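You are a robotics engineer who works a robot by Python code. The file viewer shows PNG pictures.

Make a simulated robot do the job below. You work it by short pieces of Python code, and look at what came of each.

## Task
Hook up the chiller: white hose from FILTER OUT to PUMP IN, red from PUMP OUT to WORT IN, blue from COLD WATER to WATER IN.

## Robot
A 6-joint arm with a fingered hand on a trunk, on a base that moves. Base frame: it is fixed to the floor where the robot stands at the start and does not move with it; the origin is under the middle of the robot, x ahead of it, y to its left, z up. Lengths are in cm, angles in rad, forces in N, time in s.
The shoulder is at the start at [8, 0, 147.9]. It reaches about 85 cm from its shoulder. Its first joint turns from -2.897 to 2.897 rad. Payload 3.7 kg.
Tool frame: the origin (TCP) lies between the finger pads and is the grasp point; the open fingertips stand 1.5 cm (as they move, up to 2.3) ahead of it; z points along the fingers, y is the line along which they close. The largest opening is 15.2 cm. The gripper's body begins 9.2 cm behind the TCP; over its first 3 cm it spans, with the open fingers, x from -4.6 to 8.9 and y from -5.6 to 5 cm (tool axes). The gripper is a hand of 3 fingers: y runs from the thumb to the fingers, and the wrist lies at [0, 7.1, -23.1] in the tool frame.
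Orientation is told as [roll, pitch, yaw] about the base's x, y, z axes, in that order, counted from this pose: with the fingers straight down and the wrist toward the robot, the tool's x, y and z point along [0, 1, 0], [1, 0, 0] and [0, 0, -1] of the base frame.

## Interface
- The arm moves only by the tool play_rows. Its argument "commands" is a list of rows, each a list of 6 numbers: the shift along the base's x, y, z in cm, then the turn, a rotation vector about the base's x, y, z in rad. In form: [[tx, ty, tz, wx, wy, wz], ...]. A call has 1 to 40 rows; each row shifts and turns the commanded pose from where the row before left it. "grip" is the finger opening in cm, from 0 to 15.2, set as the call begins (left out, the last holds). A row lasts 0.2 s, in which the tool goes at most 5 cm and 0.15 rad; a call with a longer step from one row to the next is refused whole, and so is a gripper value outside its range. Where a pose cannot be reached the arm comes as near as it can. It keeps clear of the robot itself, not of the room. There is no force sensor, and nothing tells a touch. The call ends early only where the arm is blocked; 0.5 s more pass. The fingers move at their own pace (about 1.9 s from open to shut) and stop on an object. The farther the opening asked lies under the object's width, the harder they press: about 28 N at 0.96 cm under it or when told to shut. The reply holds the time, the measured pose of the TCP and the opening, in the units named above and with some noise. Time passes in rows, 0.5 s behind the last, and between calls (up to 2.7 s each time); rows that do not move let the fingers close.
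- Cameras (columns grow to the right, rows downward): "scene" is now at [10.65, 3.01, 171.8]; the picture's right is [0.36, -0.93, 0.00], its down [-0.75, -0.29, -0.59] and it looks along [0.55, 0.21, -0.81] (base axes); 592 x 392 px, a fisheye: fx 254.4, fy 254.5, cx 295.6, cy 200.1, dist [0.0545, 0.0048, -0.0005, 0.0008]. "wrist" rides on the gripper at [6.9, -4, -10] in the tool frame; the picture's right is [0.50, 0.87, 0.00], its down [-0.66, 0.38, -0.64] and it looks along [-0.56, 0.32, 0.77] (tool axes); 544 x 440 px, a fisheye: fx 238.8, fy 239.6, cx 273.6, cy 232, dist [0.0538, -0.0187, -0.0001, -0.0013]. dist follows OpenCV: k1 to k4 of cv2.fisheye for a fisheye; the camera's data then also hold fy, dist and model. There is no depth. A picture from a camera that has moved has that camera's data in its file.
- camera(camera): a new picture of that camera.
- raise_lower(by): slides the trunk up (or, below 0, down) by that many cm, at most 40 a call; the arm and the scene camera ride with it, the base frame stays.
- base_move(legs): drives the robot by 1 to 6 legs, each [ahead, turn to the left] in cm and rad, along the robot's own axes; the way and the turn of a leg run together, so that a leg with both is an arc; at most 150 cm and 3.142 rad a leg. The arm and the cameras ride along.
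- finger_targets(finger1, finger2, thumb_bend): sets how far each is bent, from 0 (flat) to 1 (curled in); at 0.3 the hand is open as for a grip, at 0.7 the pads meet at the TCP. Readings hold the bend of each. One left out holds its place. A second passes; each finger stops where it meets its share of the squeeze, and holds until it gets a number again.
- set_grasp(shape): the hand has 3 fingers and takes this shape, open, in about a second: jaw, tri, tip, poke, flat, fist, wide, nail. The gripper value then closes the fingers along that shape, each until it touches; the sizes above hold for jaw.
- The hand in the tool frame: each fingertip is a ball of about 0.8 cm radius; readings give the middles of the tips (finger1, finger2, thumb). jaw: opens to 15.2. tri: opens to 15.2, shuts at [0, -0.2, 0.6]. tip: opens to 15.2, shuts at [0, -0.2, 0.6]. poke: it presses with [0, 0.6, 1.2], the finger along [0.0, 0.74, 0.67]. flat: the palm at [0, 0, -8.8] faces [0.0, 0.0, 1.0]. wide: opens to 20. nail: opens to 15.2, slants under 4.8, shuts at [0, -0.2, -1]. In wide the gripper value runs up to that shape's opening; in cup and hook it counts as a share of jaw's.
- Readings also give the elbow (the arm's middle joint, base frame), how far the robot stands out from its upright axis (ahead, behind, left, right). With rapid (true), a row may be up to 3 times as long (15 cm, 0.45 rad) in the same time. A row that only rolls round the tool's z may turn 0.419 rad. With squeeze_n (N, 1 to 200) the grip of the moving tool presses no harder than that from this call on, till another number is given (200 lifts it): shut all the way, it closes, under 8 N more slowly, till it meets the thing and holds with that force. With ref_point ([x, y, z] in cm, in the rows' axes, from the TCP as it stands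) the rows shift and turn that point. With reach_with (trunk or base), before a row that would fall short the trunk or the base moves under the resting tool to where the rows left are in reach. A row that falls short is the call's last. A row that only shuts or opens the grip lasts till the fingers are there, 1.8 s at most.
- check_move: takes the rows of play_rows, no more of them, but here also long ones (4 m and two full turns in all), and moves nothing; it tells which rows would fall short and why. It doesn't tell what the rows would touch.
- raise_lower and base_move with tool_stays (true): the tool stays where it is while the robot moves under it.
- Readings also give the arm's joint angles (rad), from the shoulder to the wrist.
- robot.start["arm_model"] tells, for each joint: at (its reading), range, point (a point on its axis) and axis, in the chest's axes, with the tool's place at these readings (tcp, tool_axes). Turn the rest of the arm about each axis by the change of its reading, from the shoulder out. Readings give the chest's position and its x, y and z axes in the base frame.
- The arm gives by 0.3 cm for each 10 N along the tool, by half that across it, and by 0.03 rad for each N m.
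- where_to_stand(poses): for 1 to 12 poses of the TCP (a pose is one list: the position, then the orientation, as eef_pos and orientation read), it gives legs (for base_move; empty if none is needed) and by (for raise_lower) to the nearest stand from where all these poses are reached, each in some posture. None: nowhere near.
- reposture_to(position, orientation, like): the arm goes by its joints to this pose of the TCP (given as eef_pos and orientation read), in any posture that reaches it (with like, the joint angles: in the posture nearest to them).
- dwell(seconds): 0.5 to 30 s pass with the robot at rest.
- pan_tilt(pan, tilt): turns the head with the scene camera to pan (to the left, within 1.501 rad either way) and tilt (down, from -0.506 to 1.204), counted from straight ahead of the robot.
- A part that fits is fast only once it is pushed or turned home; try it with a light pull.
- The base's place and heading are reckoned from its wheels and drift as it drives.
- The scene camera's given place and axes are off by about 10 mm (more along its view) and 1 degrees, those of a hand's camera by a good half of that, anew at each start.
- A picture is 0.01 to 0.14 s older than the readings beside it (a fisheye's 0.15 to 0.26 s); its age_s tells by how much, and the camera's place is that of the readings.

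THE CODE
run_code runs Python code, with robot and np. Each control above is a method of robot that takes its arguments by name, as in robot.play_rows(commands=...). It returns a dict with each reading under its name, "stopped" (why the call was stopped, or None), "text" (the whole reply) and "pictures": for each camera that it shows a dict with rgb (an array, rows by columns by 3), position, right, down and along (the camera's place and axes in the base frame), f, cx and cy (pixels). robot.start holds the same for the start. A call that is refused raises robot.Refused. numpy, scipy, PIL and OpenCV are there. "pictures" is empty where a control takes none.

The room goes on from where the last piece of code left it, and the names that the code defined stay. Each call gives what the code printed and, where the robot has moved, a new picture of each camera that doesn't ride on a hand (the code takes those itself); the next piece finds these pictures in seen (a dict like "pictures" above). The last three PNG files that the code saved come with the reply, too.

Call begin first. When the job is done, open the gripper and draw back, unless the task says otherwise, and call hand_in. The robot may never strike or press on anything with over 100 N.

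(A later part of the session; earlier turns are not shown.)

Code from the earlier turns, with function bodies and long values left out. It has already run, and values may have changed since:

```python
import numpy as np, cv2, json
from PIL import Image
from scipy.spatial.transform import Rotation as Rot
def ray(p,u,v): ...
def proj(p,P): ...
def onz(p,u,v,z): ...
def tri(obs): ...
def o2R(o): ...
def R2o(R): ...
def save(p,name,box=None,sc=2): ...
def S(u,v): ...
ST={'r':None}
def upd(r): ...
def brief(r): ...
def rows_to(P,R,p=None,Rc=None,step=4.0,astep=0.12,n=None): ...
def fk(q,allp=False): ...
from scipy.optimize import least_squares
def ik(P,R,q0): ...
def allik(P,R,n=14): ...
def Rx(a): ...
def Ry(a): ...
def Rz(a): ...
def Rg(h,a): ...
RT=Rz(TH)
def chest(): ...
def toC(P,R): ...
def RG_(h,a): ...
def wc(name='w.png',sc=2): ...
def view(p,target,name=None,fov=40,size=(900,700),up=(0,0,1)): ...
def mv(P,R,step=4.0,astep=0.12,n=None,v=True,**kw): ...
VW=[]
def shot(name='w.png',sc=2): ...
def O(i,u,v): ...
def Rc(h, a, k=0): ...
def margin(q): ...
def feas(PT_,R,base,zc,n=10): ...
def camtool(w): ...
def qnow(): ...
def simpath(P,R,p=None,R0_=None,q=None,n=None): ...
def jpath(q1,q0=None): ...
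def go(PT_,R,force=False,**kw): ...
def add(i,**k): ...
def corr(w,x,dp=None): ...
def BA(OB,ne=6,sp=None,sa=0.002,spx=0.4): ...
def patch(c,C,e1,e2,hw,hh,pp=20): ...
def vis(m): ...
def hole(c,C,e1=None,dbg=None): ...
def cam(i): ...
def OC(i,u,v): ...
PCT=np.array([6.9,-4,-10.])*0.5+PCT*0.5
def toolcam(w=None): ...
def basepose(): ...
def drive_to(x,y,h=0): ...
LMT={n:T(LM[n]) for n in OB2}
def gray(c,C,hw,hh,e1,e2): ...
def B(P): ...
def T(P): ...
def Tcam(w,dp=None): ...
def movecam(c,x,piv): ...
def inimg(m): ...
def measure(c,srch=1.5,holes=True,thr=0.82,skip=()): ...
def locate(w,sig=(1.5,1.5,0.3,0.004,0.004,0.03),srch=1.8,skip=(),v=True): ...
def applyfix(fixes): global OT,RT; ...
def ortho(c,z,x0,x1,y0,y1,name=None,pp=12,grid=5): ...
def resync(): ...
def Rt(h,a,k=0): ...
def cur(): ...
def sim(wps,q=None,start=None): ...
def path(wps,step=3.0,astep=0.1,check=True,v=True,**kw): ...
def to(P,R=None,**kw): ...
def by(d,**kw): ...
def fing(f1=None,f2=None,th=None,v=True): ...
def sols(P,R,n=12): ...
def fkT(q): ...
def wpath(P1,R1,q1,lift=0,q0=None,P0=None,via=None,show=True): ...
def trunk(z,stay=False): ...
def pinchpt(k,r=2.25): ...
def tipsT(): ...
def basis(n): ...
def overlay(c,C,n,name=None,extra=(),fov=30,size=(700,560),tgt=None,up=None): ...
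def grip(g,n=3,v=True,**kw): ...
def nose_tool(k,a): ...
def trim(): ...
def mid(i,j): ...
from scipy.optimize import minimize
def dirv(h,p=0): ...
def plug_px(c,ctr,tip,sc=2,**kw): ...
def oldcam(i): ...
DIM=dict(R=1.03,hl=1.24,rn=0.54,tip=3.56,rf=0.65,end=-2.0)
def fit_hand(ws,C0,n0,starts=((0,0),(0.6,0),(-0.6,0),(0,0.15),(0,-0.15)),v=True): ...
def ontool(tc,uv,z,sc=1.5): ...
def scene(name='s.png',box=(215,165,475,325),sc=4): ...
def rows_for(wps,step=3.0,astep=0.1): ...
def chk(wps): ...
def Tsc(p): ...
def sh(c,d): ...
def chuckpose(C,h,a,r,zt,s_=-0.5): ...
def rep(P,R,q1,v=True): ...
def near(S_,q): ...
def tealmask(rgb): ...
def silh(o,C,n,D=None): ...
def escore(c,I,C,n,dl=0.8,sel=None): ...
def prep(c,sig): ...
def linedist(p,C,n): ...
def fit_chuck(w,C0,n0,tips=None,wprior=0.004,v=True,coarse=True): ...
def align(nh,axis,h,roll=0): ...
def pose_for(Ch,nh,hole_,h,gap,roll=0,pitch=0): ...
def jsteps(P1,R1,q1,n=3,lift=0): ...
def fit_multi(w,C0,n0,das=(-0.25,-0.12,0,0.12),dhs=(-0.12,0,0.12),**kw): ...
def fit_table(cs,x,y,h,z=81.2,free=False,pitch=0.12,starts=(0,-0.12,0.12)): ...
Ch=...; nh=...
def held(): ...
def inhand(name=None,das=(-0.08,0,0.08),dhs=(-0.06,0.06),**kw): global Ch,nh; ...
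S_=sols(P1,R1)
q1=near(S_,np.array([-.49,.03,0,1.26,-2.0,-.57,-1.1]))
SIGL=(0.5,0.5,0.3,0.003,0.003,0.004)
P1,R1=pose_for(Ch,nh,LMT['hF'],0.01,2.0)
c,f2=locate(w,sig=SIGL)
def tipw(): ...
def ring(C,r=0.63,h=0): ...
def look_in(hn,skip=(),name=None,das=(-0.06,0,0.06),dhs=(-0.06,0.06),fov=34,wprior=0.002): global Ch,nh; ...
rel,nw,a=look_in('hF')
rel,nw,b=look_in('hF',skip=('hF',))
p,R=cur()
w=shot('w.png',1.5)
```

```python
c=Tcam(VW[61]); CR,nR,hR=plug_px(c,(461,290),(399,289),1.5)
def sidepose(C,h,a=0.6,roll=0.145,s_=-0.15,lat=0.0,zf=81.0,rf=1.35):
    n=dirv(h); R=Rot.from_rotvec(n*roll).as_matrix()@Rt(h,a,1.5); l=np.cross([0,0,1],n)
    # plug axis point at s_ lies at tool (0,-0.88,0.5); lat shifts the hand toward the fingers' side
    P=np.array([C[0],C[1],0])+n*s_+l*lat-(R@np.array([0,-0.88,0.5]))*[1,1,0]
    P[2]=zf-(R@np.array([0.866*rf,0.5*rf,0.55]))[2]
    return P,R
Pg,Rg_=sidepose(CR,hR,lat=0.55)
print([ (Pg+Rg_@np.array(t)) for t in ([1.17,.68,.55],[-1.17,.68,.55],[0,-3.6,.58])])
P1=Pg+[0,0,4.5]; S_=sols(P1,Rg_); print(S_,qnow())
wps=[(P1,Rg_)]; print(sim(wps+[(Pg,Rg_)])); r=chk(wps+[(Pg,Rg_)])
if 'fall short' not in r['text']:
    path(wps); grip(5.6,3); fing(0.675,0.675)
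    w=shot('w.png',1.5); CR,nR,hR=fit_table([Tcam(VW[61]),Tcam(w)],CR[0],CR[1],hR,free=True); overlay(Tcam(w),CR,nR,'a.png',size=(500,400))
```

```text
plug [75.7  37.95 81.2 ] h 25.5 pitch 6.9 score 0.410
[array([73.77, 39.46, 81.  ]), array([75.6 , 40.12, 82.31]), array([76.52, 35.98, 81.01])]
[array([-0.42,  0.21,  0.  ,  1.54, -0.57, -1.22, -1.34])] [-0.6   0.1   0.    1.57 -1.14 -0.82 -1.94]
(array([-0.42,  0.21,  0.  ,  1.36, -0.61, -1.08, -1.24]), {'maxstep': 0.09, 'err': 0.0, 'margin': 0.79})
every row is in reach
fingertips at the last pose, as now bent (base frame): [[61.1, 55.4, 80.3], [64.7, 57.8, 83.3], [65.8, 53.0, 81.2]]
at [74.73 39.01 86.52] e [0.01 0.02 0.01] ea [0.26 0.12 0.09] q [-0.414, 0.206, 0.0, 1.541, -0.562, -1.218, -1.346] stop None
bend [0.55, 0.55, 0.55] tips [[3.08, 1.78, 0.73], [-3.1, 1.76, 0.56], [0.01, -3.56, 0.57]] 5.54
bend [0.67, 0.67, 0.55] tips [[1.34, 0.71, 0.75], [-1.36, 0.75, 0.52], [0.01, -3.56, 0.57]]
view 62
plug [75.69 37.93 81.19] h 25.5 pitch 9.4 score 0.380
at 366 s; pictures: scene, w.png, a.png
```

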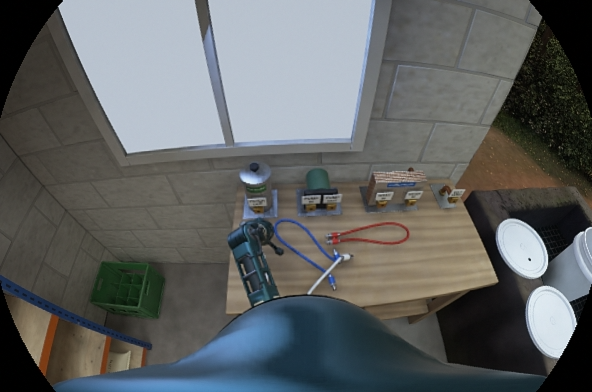

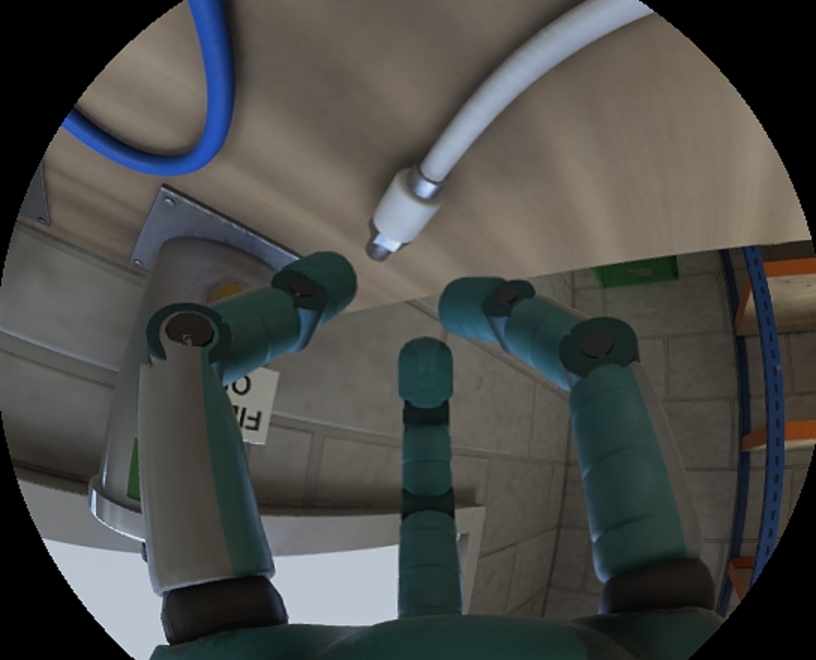

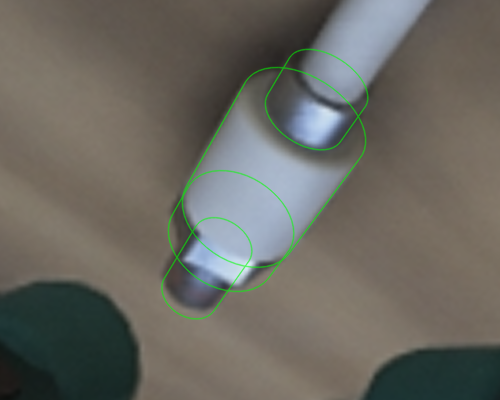

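```python
fing(0.68,0.68)
Pg,Rg_=sidepose(CR,hR,lat=0.55,zf=81.05); to(Pg,Rg_,step=0.8); print(tipsT())
Pg,Rg_=sidepose(CR,hR,lat=0.1,zf=81.0); to(Pg,Rg_,step=0.3); fing(None,None,0.59); 
Pg,Rg_=sidepose(CR,hR,lat=0.05,zf=80.85); to(Pg,Rg_,step=0.3); print(tipsT())
grip_sq=lambda n: upd(robot.play_rows(commands=[[0]*6],squeeze_n=n))
grip_sq(22)
fing(0.70,0.70,0.655); print(tipsT())
def held():
    t=np.array(ST['r']['fingertips']); return (t[0,1]+t[1,1])/2-t[2,1]>2.6
def fit_chuck(w,C0,n0,tips=None,wprior=0.004,v=True,coarse=True):
    c=toolcam(w); tips=np.array(ST['r']['fingertips'] if tips is None else tips)
    M=cv2.dilate(tealmask(c['rgb']).astype(np.uint8),np.ones((3,3),np.uint8))
    C=np.array(C0,float); n=np.array(n0,float)/np.linalg.norm(n0)
    for sig,dl,st in (((1.5,1.5,0.12),) if coarse else ())+((0.9,1.0,0.06),(0.6,0.8,0.03)):
        I=prep(c,sig); P,N,Wt=silh(c['position'],C,n); ui=proj(c,P-0.16*N).round().astype(int); sel=(M[ui[:,1],ui[:,0]]==0)*1.0+1e-6
        # nose points hidden behind the hex do not count
        o_=c['position']; s_=(P-C)@n; so=(o_-C)@n
        if so<0:
            X_=P+(o_-P)*((s_-1.7)/(s_-so))[:,None]; sel[(s_>2.1)&(np.linalg.norm(X_-C-1.7*n,axis=1)<1.05)]=1e-6
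        e1,e2=basis(n)
        def un(X): m=n+X[3]/3*e1+X[4]/3*e2; return C+X[:3],m/np.linalg.norm(m)
        def f(X):
            Cx,nx=un(X); ds=np.array([linedist(t,Cx,nx) for t in tips])
            return -escore(c,I,Cx,nx,dl,sel)+wprior*(((ds[2]-1.58)/0.2)**2+((ds[1]-1.58)/0.25)**2+((ds[0]-1.5)/0.3)**2)
        o=minimize(f,np.zeros(5),method='Nelder-Mead',options=dict(initial_simplex=np.vstack([np.zeros(5),st*np.eye(5)]),xatol=0.002,fatol=1e-5)); C,n=un(o.x)
    if v: print('score %.3f'%-o.fun,'C',C,'n',np.round(n,3).tolist(),'a_eff %.1f'%np.degrees(np.arctan2(n[2],-n[0])),'tip',C+n*3.56,'d',np.array([linedist(t,C,n) for t in tips]),'s',(tips-C)@n)
    return C,n
def fit_multi(w,C0,n0,das=(-0.12,0,0.12),dhs=(0,),dss=(-0.35,0,0.35),**kw):
    import io,contextlib; res=[]; vd=np.array(C0)-toolcam(w)['position']; vd/=np.linalg.norm(vd)
    for da in das:
        for dh in dhs:
          for ds in dss:
            n=Ry(da)@np.array(n0)+[0,dh,0]; n/=np.linalg.norm(n); b=io.StringIO()
            with contextlib.redirect_stdout(b): C,n=fit_chuck(w,np.array(C0)+vd*ds,n,**kw)
            t=b.getvalue(); res.append((float(t.split()[1]),C,n,t))
    res.sort(key=lambda t:-t[0]); print(res[0][3],end='')
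    for t in res[1:]:
        if np.linalg.norm(t[1]+t[2]*3.56-res[0][1]-res[0][2]*3.56)>0.1:
            if t[0]>res[0][0]-0.012: print('  alt',t[3],end='')
            break
    return res[0][1],res[0][2]
Ch=Rg_.T@(CR-cur()[0]); nh=Rg_.T@dirv(hR,0.08); print('expected',Ch,nh)
w,a=inhand(dhs=(0,))
by([0,0,1.2],step=0.5); w,b=inhand(dhs=(0,))
by([0,0,3.3],step=1); w,c_=inhand(dhs=(0,))
Image.fromarray(np.hstack([a,b,c_])).save('a.png')
```

```text
bend [0.68, 0.68, 0.55] tips [[0.91, 0.65, 0.54], [-0.95, 0.54, 0.57], [0.01, -3.56, 0.57]]
at [74.72 38.86 82.07] e [ 0.01 -0.11  0.01] ea [0.16 0.07 0.1 ] q [-0.414, 0.211, 0.0, 1.368, -0.604, -1.077, -1.246] stop None
[[73.98 39.38 81.21]
 [75.49 39.81 82.21]
 [76.49 35.89 81.07]]
at [74.85 38.52 82.07] e [-0.06 -0.04  0.06] ea [0.16 0.07 0.1 ] q [-0.405, 0.211, 0.0, 1.368, -0.6, -1.072, -1.257] stop None
bend [0.68, 0.68, 0.59] tips [[1.14, 0.62, 0.53], [-0.95, 0.54, 0.57], [0.0, -2.75, 0.59]]
at [74.82 38.58 81.94] e [-0.1   0.06  0.08] ea [ 0.13 -0.    0.09] q [-0.405, 0.213, 0.0, 1.36, -0.602, -1.065, -1.251] stop None
[[74.27 39.12 80.87]
 [75.64 39.62 82.16]
 [76.37 36.09 81.04]]
bend [0.68, 0.68, 0.65] tips [[0.88, 0.56, 0.84], [-0.87, 0.47, 0.78], [0.11, -2.6, 0.97]]
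[[74.37 39.07 81.12]
 [75.74 39.47 82.14]
 [76.37 36.51 80.99]]
expected [-0.06 -0.95  0.68] [-0.87  0.01  0.5 ]
view 63
tips [[0.88, 0.56, 0.84], [-0.87, 0.47, 0.78], [0.11, -2.6, 0.97]]
score 0.369 C [-0.49 -0.94  1.39] n [-0.87, 0.065, 0.488] a_eff 29.3 tip [-3.59 -0.71  3.13] d [1.6  1.58 1.61] s [-1.37  0.12 -0.84]
  alt score 0.359 C [-0.72 -0.7   1.86] n [-0.833, 0.156, 0.531] a_eff 32.5 tip [-3.69 -0.14  3.75] d [1.54 1.58 1.72] s [-1.68 -0.27 -1.46]
at [74.75 38.54 83.16] e [-0.17  0.03  0.1 ] ea [0.26 0.12 0.1 ] q [-0.403, 0.209, 0.0, 1.41, -0.588, -1.103, -1.281] stop None
view 64
tips [[0.88, 0.56, 0.84], [-0.87, 0.47, 0.78], [0.11, -2.6, 0.97]]
score 0.380 C [-0.34 -0.93  1.4 ] n [-0.831, 0.118, 0.543] a_eff 33.1 tip [-3.3  -0.51  3.33] d [1.65 1.6  1.59] s [-1.14  0.27 -0.81]
at [74.91 38.45 86.41] e [-0.02 -0.06  0.05] ea [0.16 0.07 0.1 ] q [-0.403, 0.208, 0.0, 1.538, -0.559, -1.21, -1.356] stop None
view 65
tips [[0.88, 0.56, 0.84], [-0.87, 0.47, 0.78], [0.11, -2.6, 0.97]]
score 0.389 C [-0.39 -0.9   1.46] n [-0.836, 0.119, 0.536] a_eff 32.7 tip [-3.37 -0.48  3.37] d [1.63 1.59 1.61] s [-1.22  0.2  -0.88]
  alt score 0.385 C [-0.34 -0.93  1.38] n [-0.836, 0.119, 0.536] a_eff 32.7 tip [-3.32 -0.51  3.29] d [1.65 1.59 1.58] s [-1.13  0.29 -0.79]
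at 378 s; pictures: scene, a.png
```

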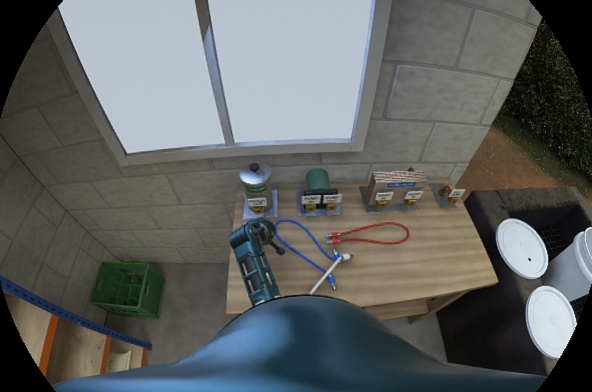

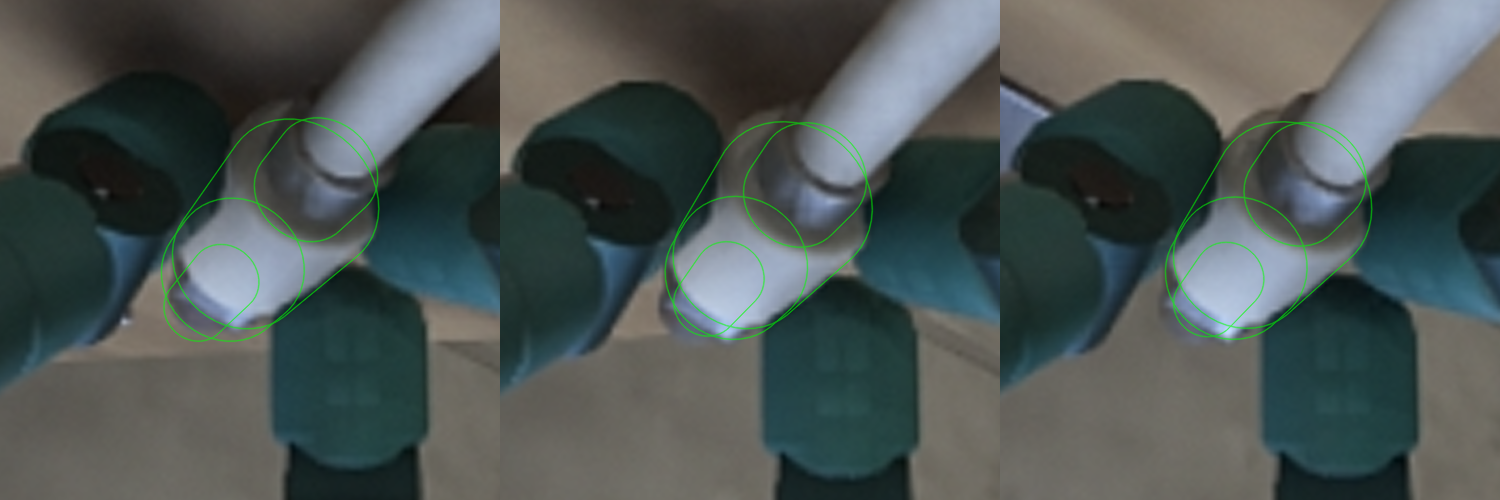

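```python
tc=toolcam(VW[65]); t2=dict(tc); t2['rgb']=(255*(tc['rgb']/255.)**0.7).astype(np.uint8)
tg=np.array([-0.3,-0.95,1.0])
a=view(t2,tg,None,22,(750,750),-tc['down'])[0]
b=overlay(t2,[-0.06,-1.0,0.9],[-0.87,0.01,0.5],fov=22,size=(750,750),tgt=tg)
Image.fromarray(np.hstack([a,b])).save('a.png')
```

```text
at 378 s; pictures: a.png
```

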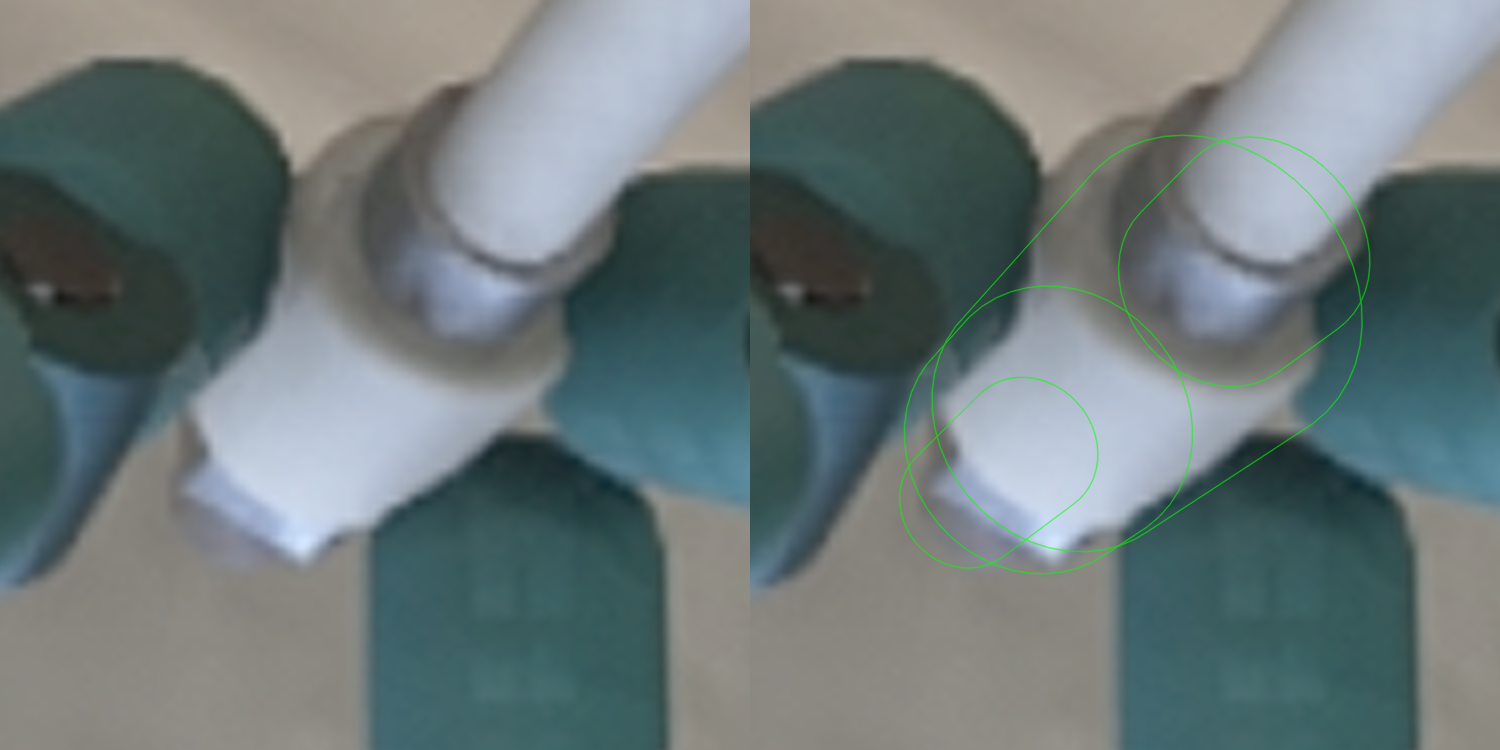

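```python
def zoomray(c,tg,fov,size,up,pts):
    o=c['position']; z=np.array(tg,float)-o; z/=np.linalg.norm(z); x=np.cross(z,up); x/=np.linalg.norm(x); y=np.cross(z,x); W,H=size; f=W/2/np.tan(np.radians(fov/2))
    D=np.array([(u-W/2)*x+(v-H/2)*y+f*z for u,v in pts]); return D/np.linalg.norm(D,axis=1)[:,None]
def manual_fit(c,tg,fov,size,up,circ,line,C0,n0,tips):
    o=c['position']; e1,e2=basis(np.array(n0)/np.linalg.norm(n0))
    def un(X): m=n0+X[3]*e1+X[4]*e2; return C0+X[:3],m/np.linalg.norm(m)
    def f(X):
        C,n=un(X); res=[]
        for s_,r,pts in circ:
            D=zoomray(c,tg,fov,size,up,pts); P=C+n*s_; Xp=o+D*(((P-o)@n)/(D@n))[:,None]; res+=list((np.linalg.norm(Xp-P,axis=1)-r)/0.04)
        for r,pts in line:
            D=zoomray(c,tg,fov,size,up,pts); m=np.cross(D,n); m/=np.linalg.norm(m,axis=1)[:,None]; res+=list((np.abs(m@(C-o))-r)/0.04)
        ds=np.array([linedist(t,C,n) for t in np.array(tips)]); res+=list((ds-[1.5,1.58,1.58])/[0.25,0.15,0.12]); return np.array(res)
    o_=least_squares(f,np.zeros(5)); C,n=un(o_.x); print('rms',np.sqrt(np.mean(o_.fun**2)),'C',C,'n',n,'tip',C+3.56*n,'d',[round(linedist(t,C,n),2) for t in np.array(tips)],(np.array(tips)-C)@n); print(o_.fun); return C,n
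circ=[(-2.0,0.63,[(405,185),(420,125),(465,87),(613,235),(560,297),(500,295),(440,265)]),(-1.24,0.63,[(363,235),(378,172),(400,315),(470,343),(530,322)]),
      (-1.15,1.0,[(290,190),(340,135),(390,115)]),(1.22,1.02,[(193,415),(215,462),(325,538),(370,528)]),(3.38,0.54,[(172,500),(195,550),(240,570),(280,560)])]
Cm,nm=manual_fit(tc,tg,22,(750,750),-tc['down'],circ,[(1.03,[(560,385),(470,468),(385,522)])],np.array([-0.06,-1.0,0.9]),np.array([-0.87,0.01,0.5]),ST['r']['fingertips'])
def silh(o,C,n,D=None,rear=None):
    D=D or DIM
    v=o-C; s0=v@n; vp=v-s0*n; d=np.linalg.norm(vp); a=vp/d; b=np.cross(n,a); P=[];N=[];Wt=[]
    for (ss,r,wt) in [(np.linspace(-1.0,1.1,9),D['R'],1.0),(np.linspace(2.55,3.25,4),D['rn'],1.0),(np.linspace(-1.92,-1.6,2),D['rf'],0.7)]:
        ca=r/d; sa=np.sqrt(1-ca**2)
        for sg in(1,-1):
            nr=ca*a+sg*sa*b
            for s_ in ss: P.append(C+n*s_+r*nr); N.append(nr); Wt.append(wt)
    def arc(s_,r,ths,wt,sd,sg):
        for t in ths:
            rad=sd*np.cos(t)*a+np.sin(t)*b; tg=np.cross(n,rad); X=C+n*s_+r*rad; nr=np.cross(tg,X-o); nr/=np.linalg.norm(nr)
            P.append(X); N.append(nr if nr@n*sg>0 else -nr); Wt.append(wt)
    steep=s0<-1.2*d
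    arc(D['hl']-0.02,D['R']-.02,np.linspace(-1.3,1.3,9),0.6,1,1)
    if steep: arc(3.38,D['rn'],np.linspace(-1.3,1.3,9),1.3,1,1)
    else: arc(D['tip']-0.04,D['rn']-.13,np.linspace(-1.2,1.2,9),0.8,1 if s0<3.6 else -1,1)
    arc(D['end'],D['rf'],np.linspace(-1.3,1.3,7),0.6,1,1)
    arc(-D['hl'],D['rf'],np.linspace(-1.3,1.3,7),0.8*(s0<-1.2),1,1); arc(-D['hl']+0.09,D['R']-.03,[-1.35,-1.15,-.95,-.75,.75,.95,1.15,1.35],0.8*(s0<-1.2),-1,-1)
    arc(D['end'],D['rf'],[-1.35,-1.05,1.05,1.35],0.6*steep,-1,-1)
    arc(-D['hl']+0.06,D['R']-.04,np.linspace(-1.3,1.3,9),0.6*(s0>=-1.2),1,-1)
    return np.array(P),np.array(N),np.array(Wt,float)
DIM['rf']=0.635
Ch,nh=fit_multi(VW[65],Cm,nm,das=(-0.06,0,0.06),dss=(-0.2,0,0.2),coarse=False)
Image.fromarray(np.hstack([overlay(t2,Cm,nm,fov=22,size=(600,600),tgt=tg),overlay(t2,Ch,nh,fov=22,size=(600,600),tgt=tg)])).save('a.png')
```

```text
rms 0.9978095754116972 C [ 0.19 -1.14  0.75] n [-0.88  0.07  0.47] tip [-2.94 -0.89  2.42] d [np.float64(1.79), np.float64(1.61), np.float64(1.48)] [-0.44  1.06  0.07]
[-0.06 -0.25  1.33  1.14  1.42  1.02  1.45 -0.86  0.84 -0.37 -0.5  -0.26  1.4  -0.01 -0.25 -0.96 -1.32  0.07 -1.15  0.1   0.76  1.15  1.31 -0.27  0.19 -2.61
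  1.14  0.21 -0.87]
score 0.371 C [ 0.33 -1.14  0.69] n [-0.859, 0.091, 0.503] a_eff 30.4 tip [-2.73 -0.82  2.48] d [1.78 1.6  1.49] s [-0.24  1.22  0.2 ]
at 378 s; pictures: a.png
```

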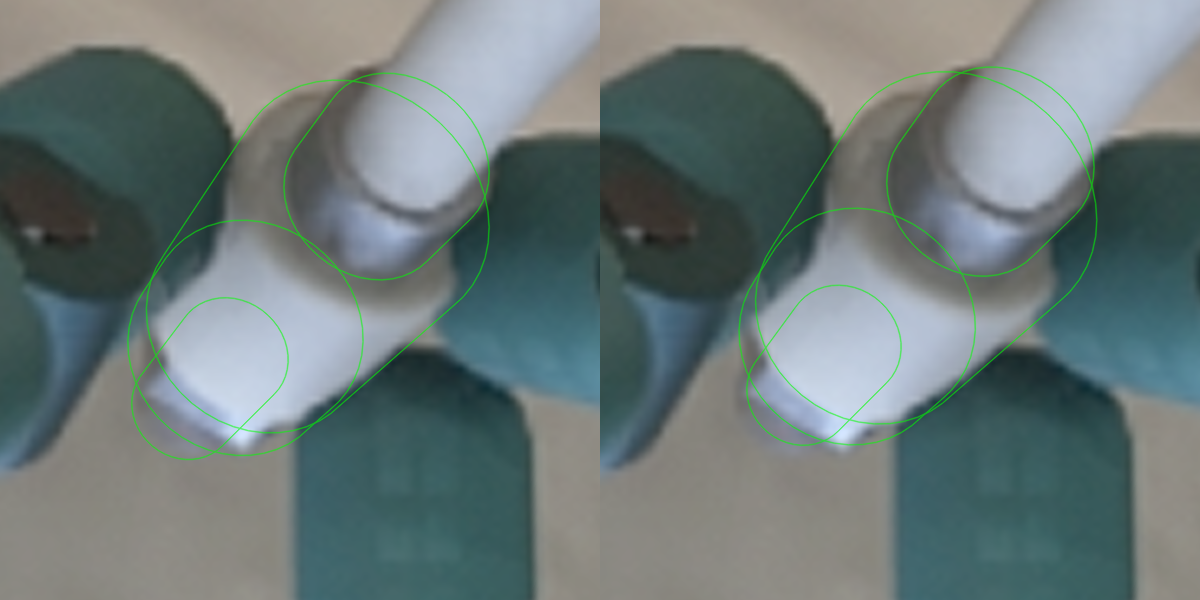

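```python
vd=Cm-tc['position']; vd/=np.linalg.norm(vd); Ch=Cm+0.22*vd; nh=nm.copy(); print(Ch,nh)
def align(nh,axis,h,roll=0.145):
    a=np.arctan2(nh[2],-nh[0]); R=Rot.from_rotvec(dirv(h)*roll).as_matrix()@Rt(h,a,1.5); v=R@nh; x=np.cross(v,axis)
    return Rot.from_rotvec(x/max(np.linalg.norm(x),1e-9)*np.arcsin(np.linalg.norm(x))).as_matrix()@R
def pose_for(Ch,nh,hole_,h,gap,roll=0.145,pitch=0):
    ax=dirv(h,pitch); R=align(nh,ax,h,roll); return hole_-dirv(h)*gap-R@(Ch+nh*3.56),R
def gam(c,g=0.7): t=dict(c); t['rgb']=(255*(c['rgb']/255.)**g).astype(np.uint8); return t
def handview(w,size=600): t=gam(toolcam(w)); return overlay(t,Ch,nh,fov=22,size=(size,size),tgt=tg)
def toolpose(w,skip=(),v=True):
    c,f=locate(w,sig=SIGL,skip=skip,srch=0.8,v=v); tc=toolcam(w)
    Rm=np.c_[c['right'],c['down'],c['along']]@np.c_[tc['right'],tc['down'],tc['along']].T
    return c,c['position']-Rm@tc['position'],Rm,f
P1,R1=pose_for(Ch,nh,LMT['hF'],0.01,4.0); print(sim([(P1,R1),pose_for(Ch,nh,LMT['hF'],0.01,-1.6)]))
to(P1,R1,step=1,astep=0.05); w=shot('w.png',1.5); r=upd(robot.dwell(seconds=0.5)); print(r['fingertips'])
c,pm,Rm,f=toolpose(w); print(pm-cur()[0])
Image.fromarray(np.hstack([handview(VW[65]),handview(w)])).save('a.png')
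```

```text
[ 0.08 -1.09  0.93] [-0.88  0.07  0.47]
(array([-0.43,  0.66,  0.  ,  0.84, -0.7 , -1.42, -0.85]), {'maxstep': 0.21, 'err': 0.0, 'margin': 0.43})
at [77.69 37.67 86.54] e [0.06 0.04 0.03] ea [0.09 0.22 0.2 ] q [-0.476, 0.449, 0.0, 1.225, -0.693, -1.581, -0.927] stop None
view 66
[[0.88, 0.56, 0.84], [-0.87, 0.47, 0.78], [0.11, -2.6, 0.97]]
locate n 6 rms 0.22 shift [0.16 0.   0.18] deg [-0.04 -0.02  0.46]
[0.03 0.09 0.11]
at 382 s; pictures: scene, w.png, a.png
```

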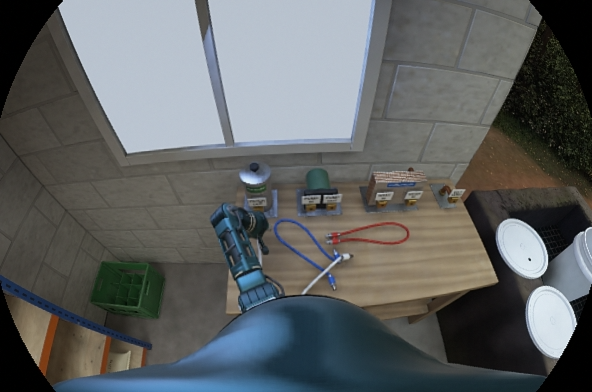

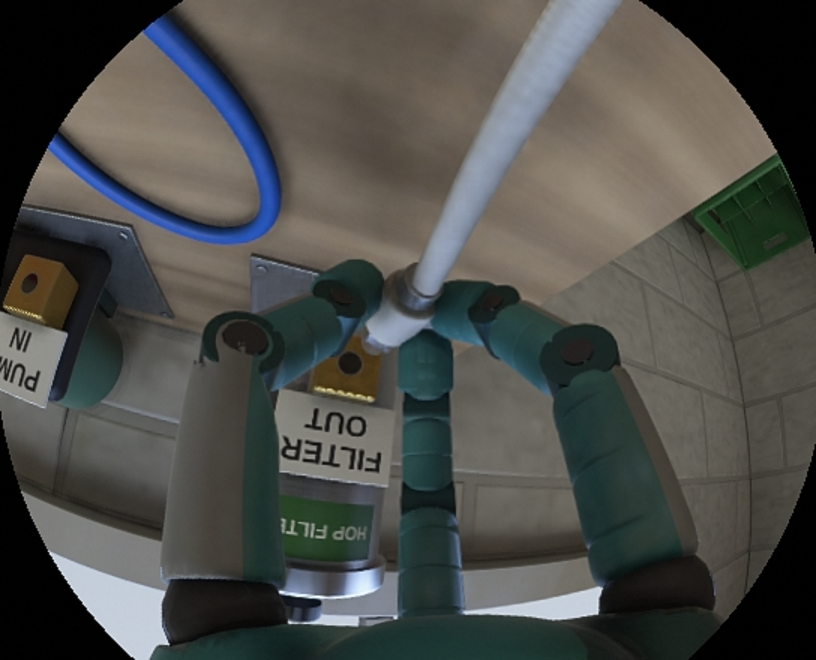

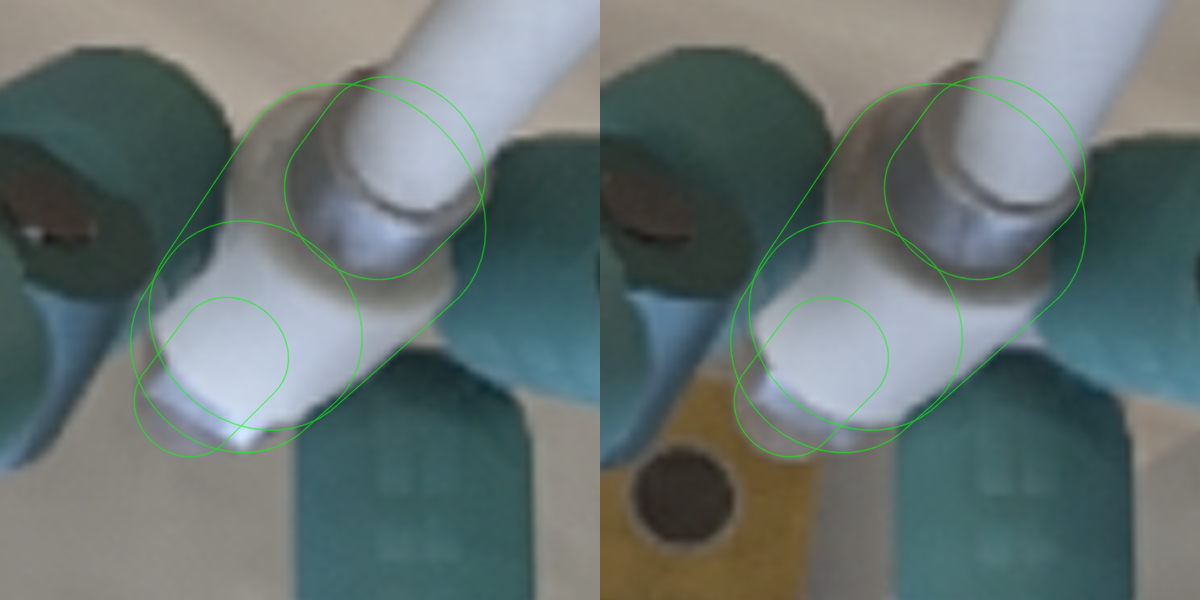

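```python
def nudge(dtip,dtail,size=600):
    global Ch,nh
    tc=toolcam(VW[-1]); o=tc['position']; z=tg-o; z/=np.linalg.norm(z); x=np.cross(z,-tc['down']); x/=np.linalg.norm(x); y=np.cross(z,x); f=size/2/np.tan(np.radians(11))
    A=Ch+3.4*nh; Bq=Ch-2*nh
    A=A+(dtip[0]*x+dtip[1]*y)*np.linalg.norm(A-o)/f; Bq=Bq+(dtail[0]*x+dtail[1]*y)*np.linalg.norm(Bq-o)/f
    nh=(A-Bq)/np.linalg.norm(A-Bq); Ch=(A*2+Bq*3.4)/5.4; print(Ch,nh)
nudge((5,2),(0,-7))
OFF=pm-cur()[0]
def goto_gap(hn,h,gap,step=0.5,d=(0,0,0),**kw):
    P,R=pose_for(Ch,nh,LMT[hn],h,gap); return to(P-OFF+np.array(d),R,step=step,astep=0.04,**kw)
def sockview(w,hn,c=None,size=600):
    p,R=cur(); p=p+OFF; t=gam(toolcam(w))
    return overlay(t,Ch,nh,fov=22,size=(size,size),tgt=tg+nh*1.0,extra=[(ring(LMT[hn])-p)@R])
goto_gap('hF',0.01,2.3); w=shot(None); c,pm,Rm,f=toolpose(w); print('off',pm-cur()[0],np.degrees(Rot.from_matrix(Rm@cur()[1].T).as_rotvec()))
a=sockview(w,'hF')
Image.fromarray(a).save('a.png')
```

```text
[ 0.11 -1.08  0.94] [-0.88  0.08  0.46]
at [79.53 37.55 86.45] e [ 0.2  -0.    0.03] ea [ 0.2  -0.01  0.04] q [-0.459, 0.515, 0.0, 1.112, -0.689, -1.548, -0.904] stop None
view 67
locate n 5 rms 0.36 shift [ 0.1  -0.26  0.14] deg [-0.02  0.01  0.78]
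off [ 0.01 -0.    0.13] [ 0.02 -0.15  0.95]
at 387 s; pictures: scene, a.png
```

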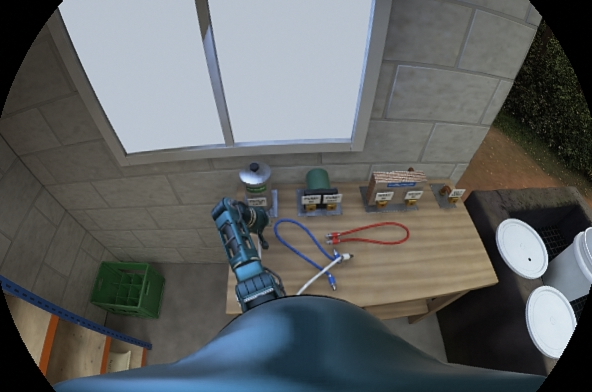

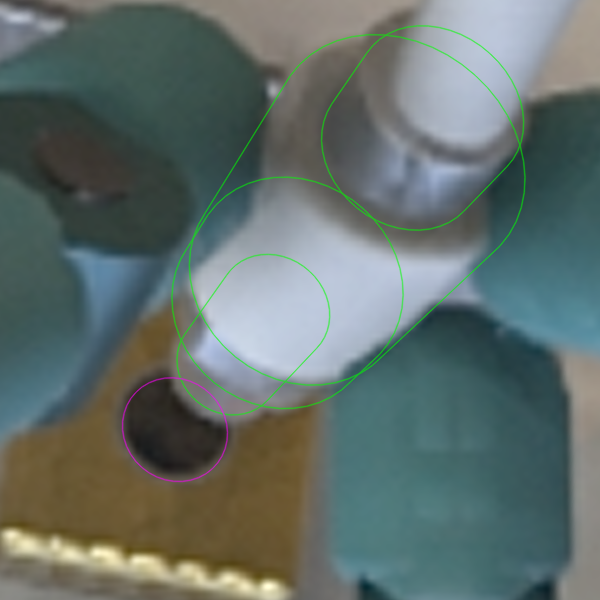

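```python
def px2yz(du,dv,dist=16,size=600):
    tc=toolcam(VW[-1]); o=tc['position']; z=tg+nh-o; z/=np.linalg.norm(z); x=np.cross(z,-tc['down']); x/=np.linalg.norm(x); y=np.cross(z,x); f=size/2/np.tan(np.radians(11))
    R=cur()[1]; d=R@(du*x+dv*y)*dist/f; r_=R@z; return d-r_*d[0]/r_[0]
nudge((4,7),(-6,-10)); OFF=OFF-px2yz(-1,-6,18); print(OFF)
goto_gap('hF',0.01,0.5); w=shot(None); a=sockview(w,'hF'); print(ST['r']['fingertips'])
goto_gap('hF',0.01,-0.6,step=0.2); w=shot(None); b=sockview(w,'hF'); print(ST['r']['fingertips'])
c,pm,Rm,f=toolpose(w,skip=('hF',)); print('off',pm-cur()[0])
Image.fromarray(np.hstack([a,b])).save('a.png')
```

```text
[ 0.12 -1.1   0.95] [-0.89  0.11  0.45]
[0.03 0.11 0.19]
at [81.21 37.66 86.4 ] e [0.03 0.09 0.03] ea [ 0.1  -0.08  0.1 ] q [-0.445, 0.606, 0.0, 0.951, -0.681, -1.513, -0.869] stop None
view 68
[[0.83, 0.47, 0.76], [-0.87, 0.47, 0.78], [0.11, -2.6, 0.97]]
at [81.98 37.67 86.01] e [-0.3   0.1  -0.36] ea [0.1  0.49 0.13] q [-0.438, 0.654, 0.0, 0.85, -0.679, -1.477, -0.848] stop None
view 69
[[0.72, 0.45, 0.57], [-0.78, 0.58, 0.68], [0.03, -2.52, 0.82]]
locate: too few ['F0']
off [-0.25  0.19 -0.15]
at 394 s; pictures: scene, a.png
```

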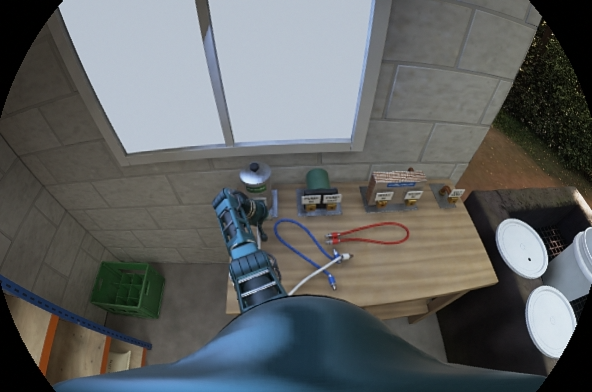

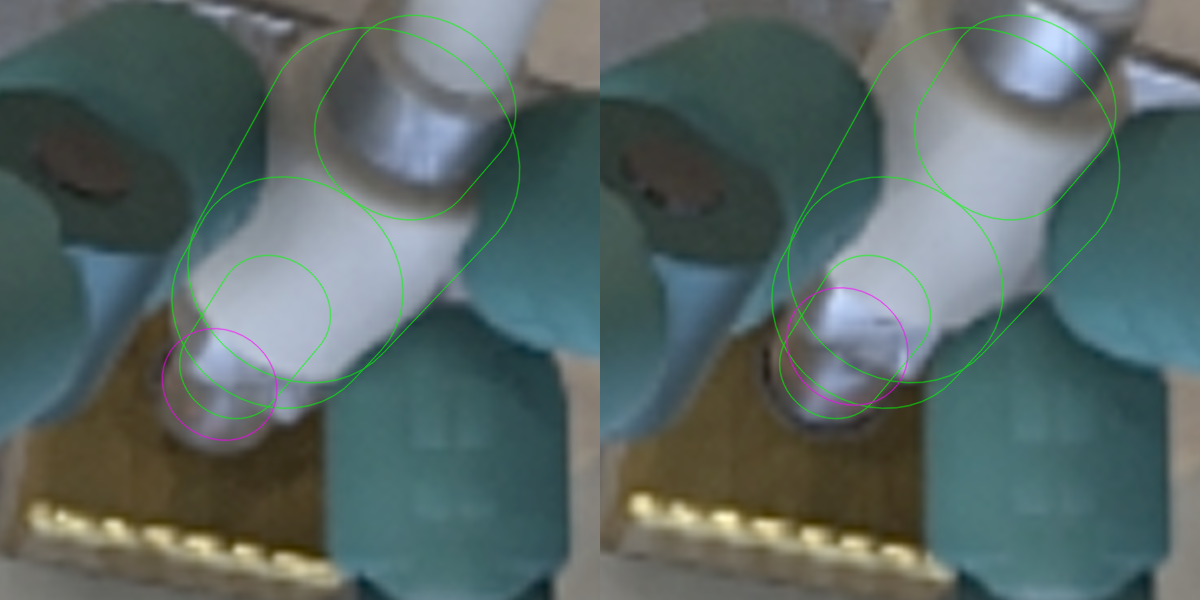

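```python
Ch0,nh0=Ch.copy(),nh.copy()
C68,n68=fit_multi(VW[68],Ch+[0,0,0.0],Ry(-0.12)@nh,das=(-0.06,0,0.06),dss=(-0.3,0,0.3),tips=[[0.83,0.47,0.76],[-0.87,0.47,0.78],[0.11,-2.6,0.97]])
C69,n69=fit_multi(VW[69],Ch+[0.7,0,-0.1],Ry(-0.25)@nh,das=(-0.1,0,0.1),dhs=(-0.06,0.06),dss=(-0.3,0,0.3))
p,R=T(ST['p']),RT.T@ST['R']
for C_,n_ in((C68,n68),(C69,n69)): print(R@n_, np.degrees(np.arcsin((R@n_)[2])))
print('tip-hole',p+OFF+R@(C69+3.56*n69)-LMT['hF'])
Image.fromarray(np.hstack([overlay(gam(toolcam(VW[68])),C68,n68,fov=32,size=(700,700),tgt=tg),overlay(gam(toolcam(VW[69])),C69,n69,fov=32,size=(700,700),tgt=tg)])).save('a.png')
save(VW[69],'w.png',sc=1.5)
```

```text
score 0.378 C [-0.   -1.02  1.25] n [-0.962, 0.124, 0.242] a_eff 14.1 tip [-3.43 -0.58  2.11] d [1.62 1.54 1.56] s [-0.74  0.91 -0.37]
  alt score 0.368 C [ 0.12 -1.08  1.01] n [-0.958, 0.116, 0.262] a_eff 15.3 tip [-3.29 -0.67  1.94] d [1.63 1.52 1.51] s [-0.56  1.07 -0.17]
score 0.375 C [ 0.47 -1.11  1.4 ] n [-0.982, 0.125, 0.141] a_eff 8.2 tip [-3.02 -0.66  1.9 ] d [1.78 1.77 1.58] s [-0.16  1.34  0.18]
[ 0.98 -0.    0.21] 11.930963008867428
[ 0.95 -0.01  0.31] 17.781979049722015
tip-hole [-0.    0.11  0.17]
at 394 s; pictures: a.png, w.png
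```

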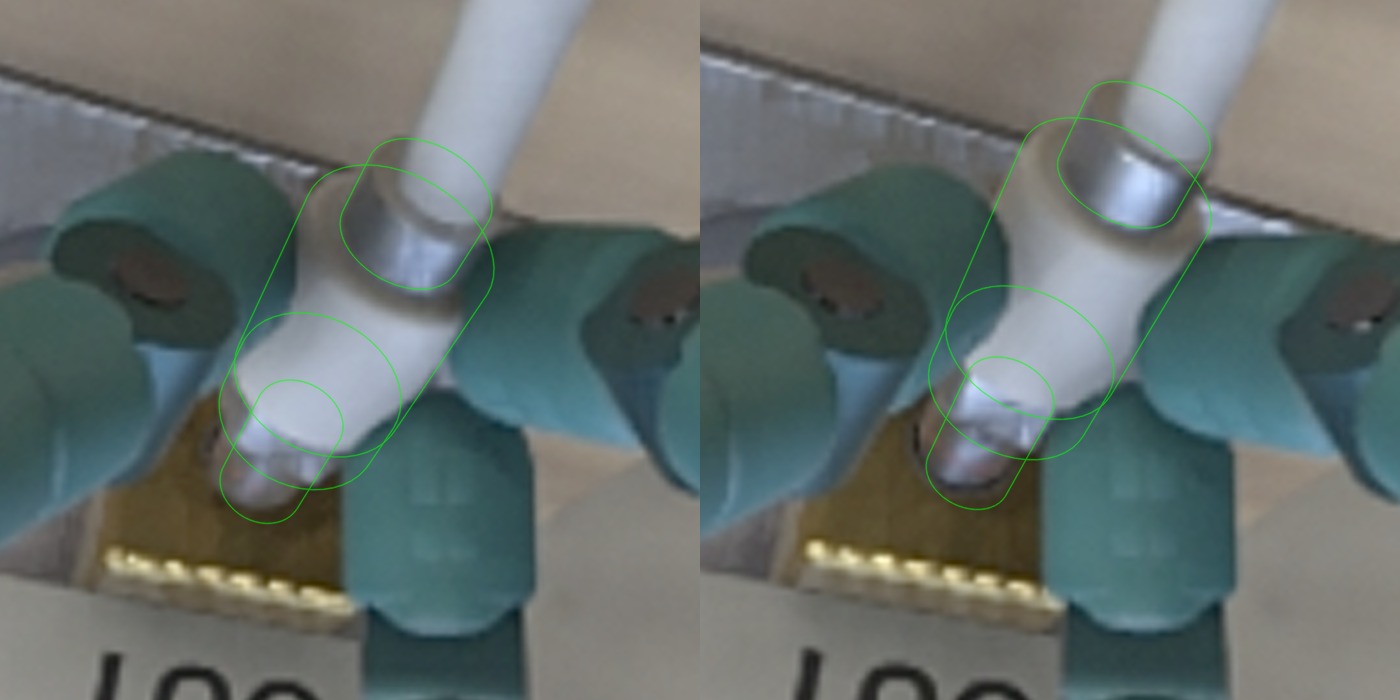

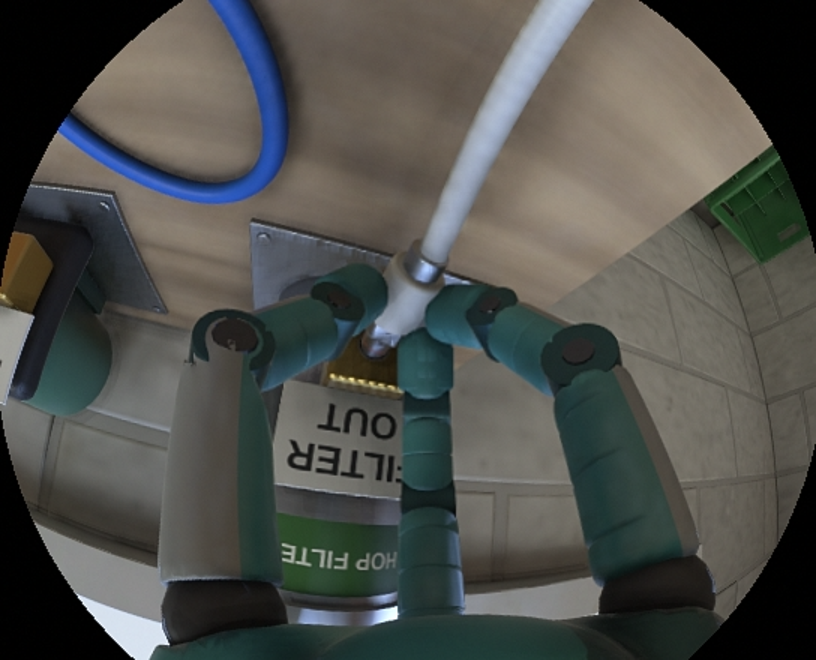

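```python
Ch,nh=C69,n69; ims=[]
def state(hn,das=(-0.08,0,0.08,0.16),dss=(-0.25,0,0.25),size=500):
    global Ch,nh
    w=shot(None); r=upd(robot.dwell(seconds=0.5)); print('tips',r['fingertips'])
    Ch,nh=fit_multi(w,Ch,nh,das=das,dss=dss)
    pa=T(np.array(w['position'])-RT@cur()[1]@PCT); p=(T(ST['p'])+pa)/2; R=RT.T@ST['R']; nw=R@nh
    print('   tip-hole',p+OFF+R@(Ch+3.56*nh)-LMT[hn],'yaw %.1f pitch %.1f'%(np.degrees(np.arctan2(nw[1],nw[0])),np.degrees(np.arcsin(nw[2]))),'give',p-cur()[0])
    return overlay(gam(toolcam(w)),Ch,nh,fov=30,size=(size,size),tgt=tg)
for i in range(3):
    by([-0.05,0,0.33],step=0.17); ims.append(state('hF'))
Image.fromarray(np.hstack(ims)).save('a.png')
```

```text
at [82.38 37.65 86.68] e [ 0.16  0.08 -0.02] ea [ 0.16 -0.09  0.1 ] q [-0.438, 0.653, 0.0, 0.874, -0.682, -1.487, -0.855] stop None
view 70
tips [[0.72, 0.45, 0.57], [-0.87, 0.42, 0.66], [0.07, -1.45, 0.29]]
score 0.278 C [ 0.2  -0.82  1.77] n [-0.982, 0.188, -0.031] a_eff -1.8 tip [-3.3  -0.15  1.66] d [1.8  1.47 1.61] s [-0.24  1.32  0.05]
   tip-hole [0.54 0.61 1.18] yaw 2.2 pitch 28.5 give [ 0.1   0.15 -0.13]
at [82.26 37.42 86.97] e [ 0.09 -0.15 -0.06] ea [ 0.16 -0.09 -0.01] q [-0.436, 0.644, 0.0, 0.906, -0.681, -1.503, -0.869] stop None
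view 71
tips [[0.72, 0.45, 0.57], [-0.87, 0.42, 0.66], [0.07, -1.45, 0.29]]
score 0.281 C [ 0.05 -0.69  1.68] n [-0.975, 0.16, 0.154] a_eff 9.0 tip [-3.42 -0.12  2.23] d [1.61 1.51 1.54] s [-0.64  0.92 -0.35]
  alt score 0.278 C [ 0.47 -0.86  1.67] n [-0.988, 0.15, 0.025] a_eff 1.4 tip [-3.05 -0.32  1.75] d [1.72 1.49 1.52] s [-0.08  1.49  0.27]
   tip-hole [0.69 0.47 1.08] yaw 1.5 pitch 17.9 give [-0.06 -0.05 -0.11]
at [82.19 37.51 87.22] e [ 0.07 -0.06 -0.14] ea [ 0.15 -0.14 -0.02] q [-0.436, 0.642, 0.0, 0.918, -0.681, -1.511, -0.876] stop None
view 72
tips [[0.72, 0.45, 0.57], [-0.87, 0.42, 0.66], [0.07, -1.45, 0.29]]
score 0.340 C [-0.36 -0.6   1.91] n [-0.934, 0.168, 0.316] a_eff 18.7 tip [-3.68  0.    3.03] d [1.58 1.67 1.56] s [-1.25  0.25 -1.05]
   tip-hole [1.34 0.7  0.79] yaw 3.0 pitch 8.3 give [ 0.03  0.04 -0.14]
at 399 s; pictures: scene, a.png
```

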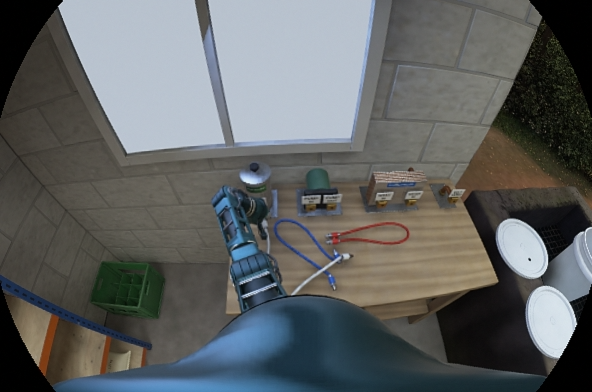

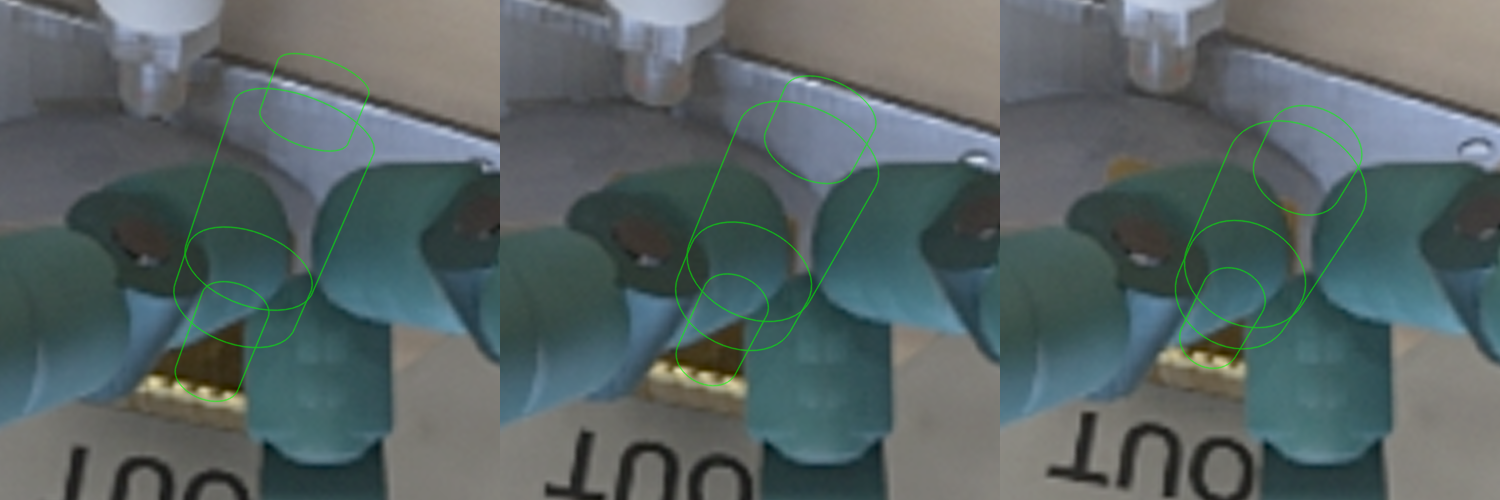

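```python
by([-6,0,2],step=1.5); grip(15.2,2)
to([62,22,101],Rt(0,0.05,1.2)); grip(15.2,5)
w=shot('w.png',2); c=Tcam(w); ortho(c,80.7,42,90,-12,48,'a.png',pp=18);
```

```text
at [76.15 37.52 89.32] e [ 0.02 -0.06 -0.04] ea [ 0.1  -0.08  0.04] q [-0.487, 0.433, 0.0, 1.374, -0.693, -1.731, -0.993] stop None
bend [0.3, 0.3, 0.3] tips [[7.25, 4.2, 0.61], [-7.26, 4.16, 0.6], [-0.01, -8.38, 0.6]] 15.12
Traceback (most recent call last):
  File "code88", line 3, in <module>
    to([62,22,101],Rt(0,0.05,1.2)); grip(15.2,5)
    ~~^^^^^^^^^^^^^^^^^^^^^^^^^^^^
  File "code22", line 31, in to
    def to(P,R=None,**kw): return path([(np.array(P,float),cur()[1] if R is None else R)],**kw)
                                  ~~~~^^^^^^^^^^^^^^^^^^^^^^^^^^^^^^^^^^^^^^^^^^^^^^^^^^^^^^^^^
  File "code22", line 19, in path
    if i['err']>0.1 or i['maxstep']>0.6: raise Exception('path bad %s %s'%(q,i))
                                         ^^^^^^^^^^^^^^^^^^^^^^^^^^^^^^^^^^^^^^^
Exception: path bad [-0.19  0.25  0.    2.16 -0.79 -2.01 -2.25] {'maxstep': 0.11, 'err': 1.69, 'margin': 0.0}
at 403 s; pictures: scene
```

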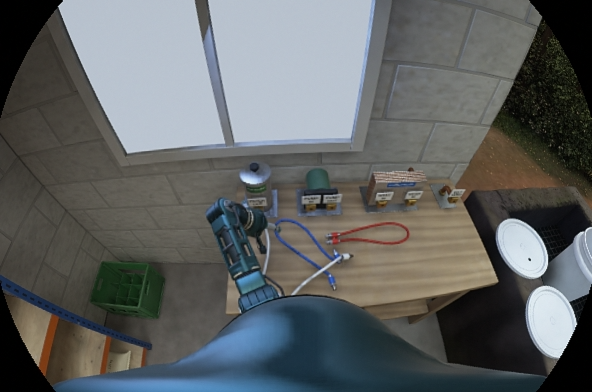

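```python
to([64,20,99],Rt(0,0.1,0.8)); w=shot(None); c=Tcam(w); a=ortho(c,80.7,42,90,-12,48,None,pp=12)
to([62,10,97],Rt(0,0.1,0.9)); w=shot(None); c=Tcam(w); b=ortho(c,80.7,42,90,-12,48,None,pp=12)
Image.fromarray(np.hstack([a,b])).save('a.png'); save(w,'w.png',sc=2)
```

```text
at [63.94 19.89 98.69] e [-0.06 -0.11 -0.31] ea [-0.06  0.05  0.36] q [-0.087, 0.18, 0.0, 2.192, -0.52, -1.744, -2.515] stop None
view 73
at [61.92  9.97 96.94] e [-0.08 -0.03 -0.06] ea [0.25 0.11 0.06] q [0.232, 0.145, 0.0, 2.159, -0.375, -1.627, -2.616] stop None
view 74
at 408 s; pictures: scene, a.png, w.png
```

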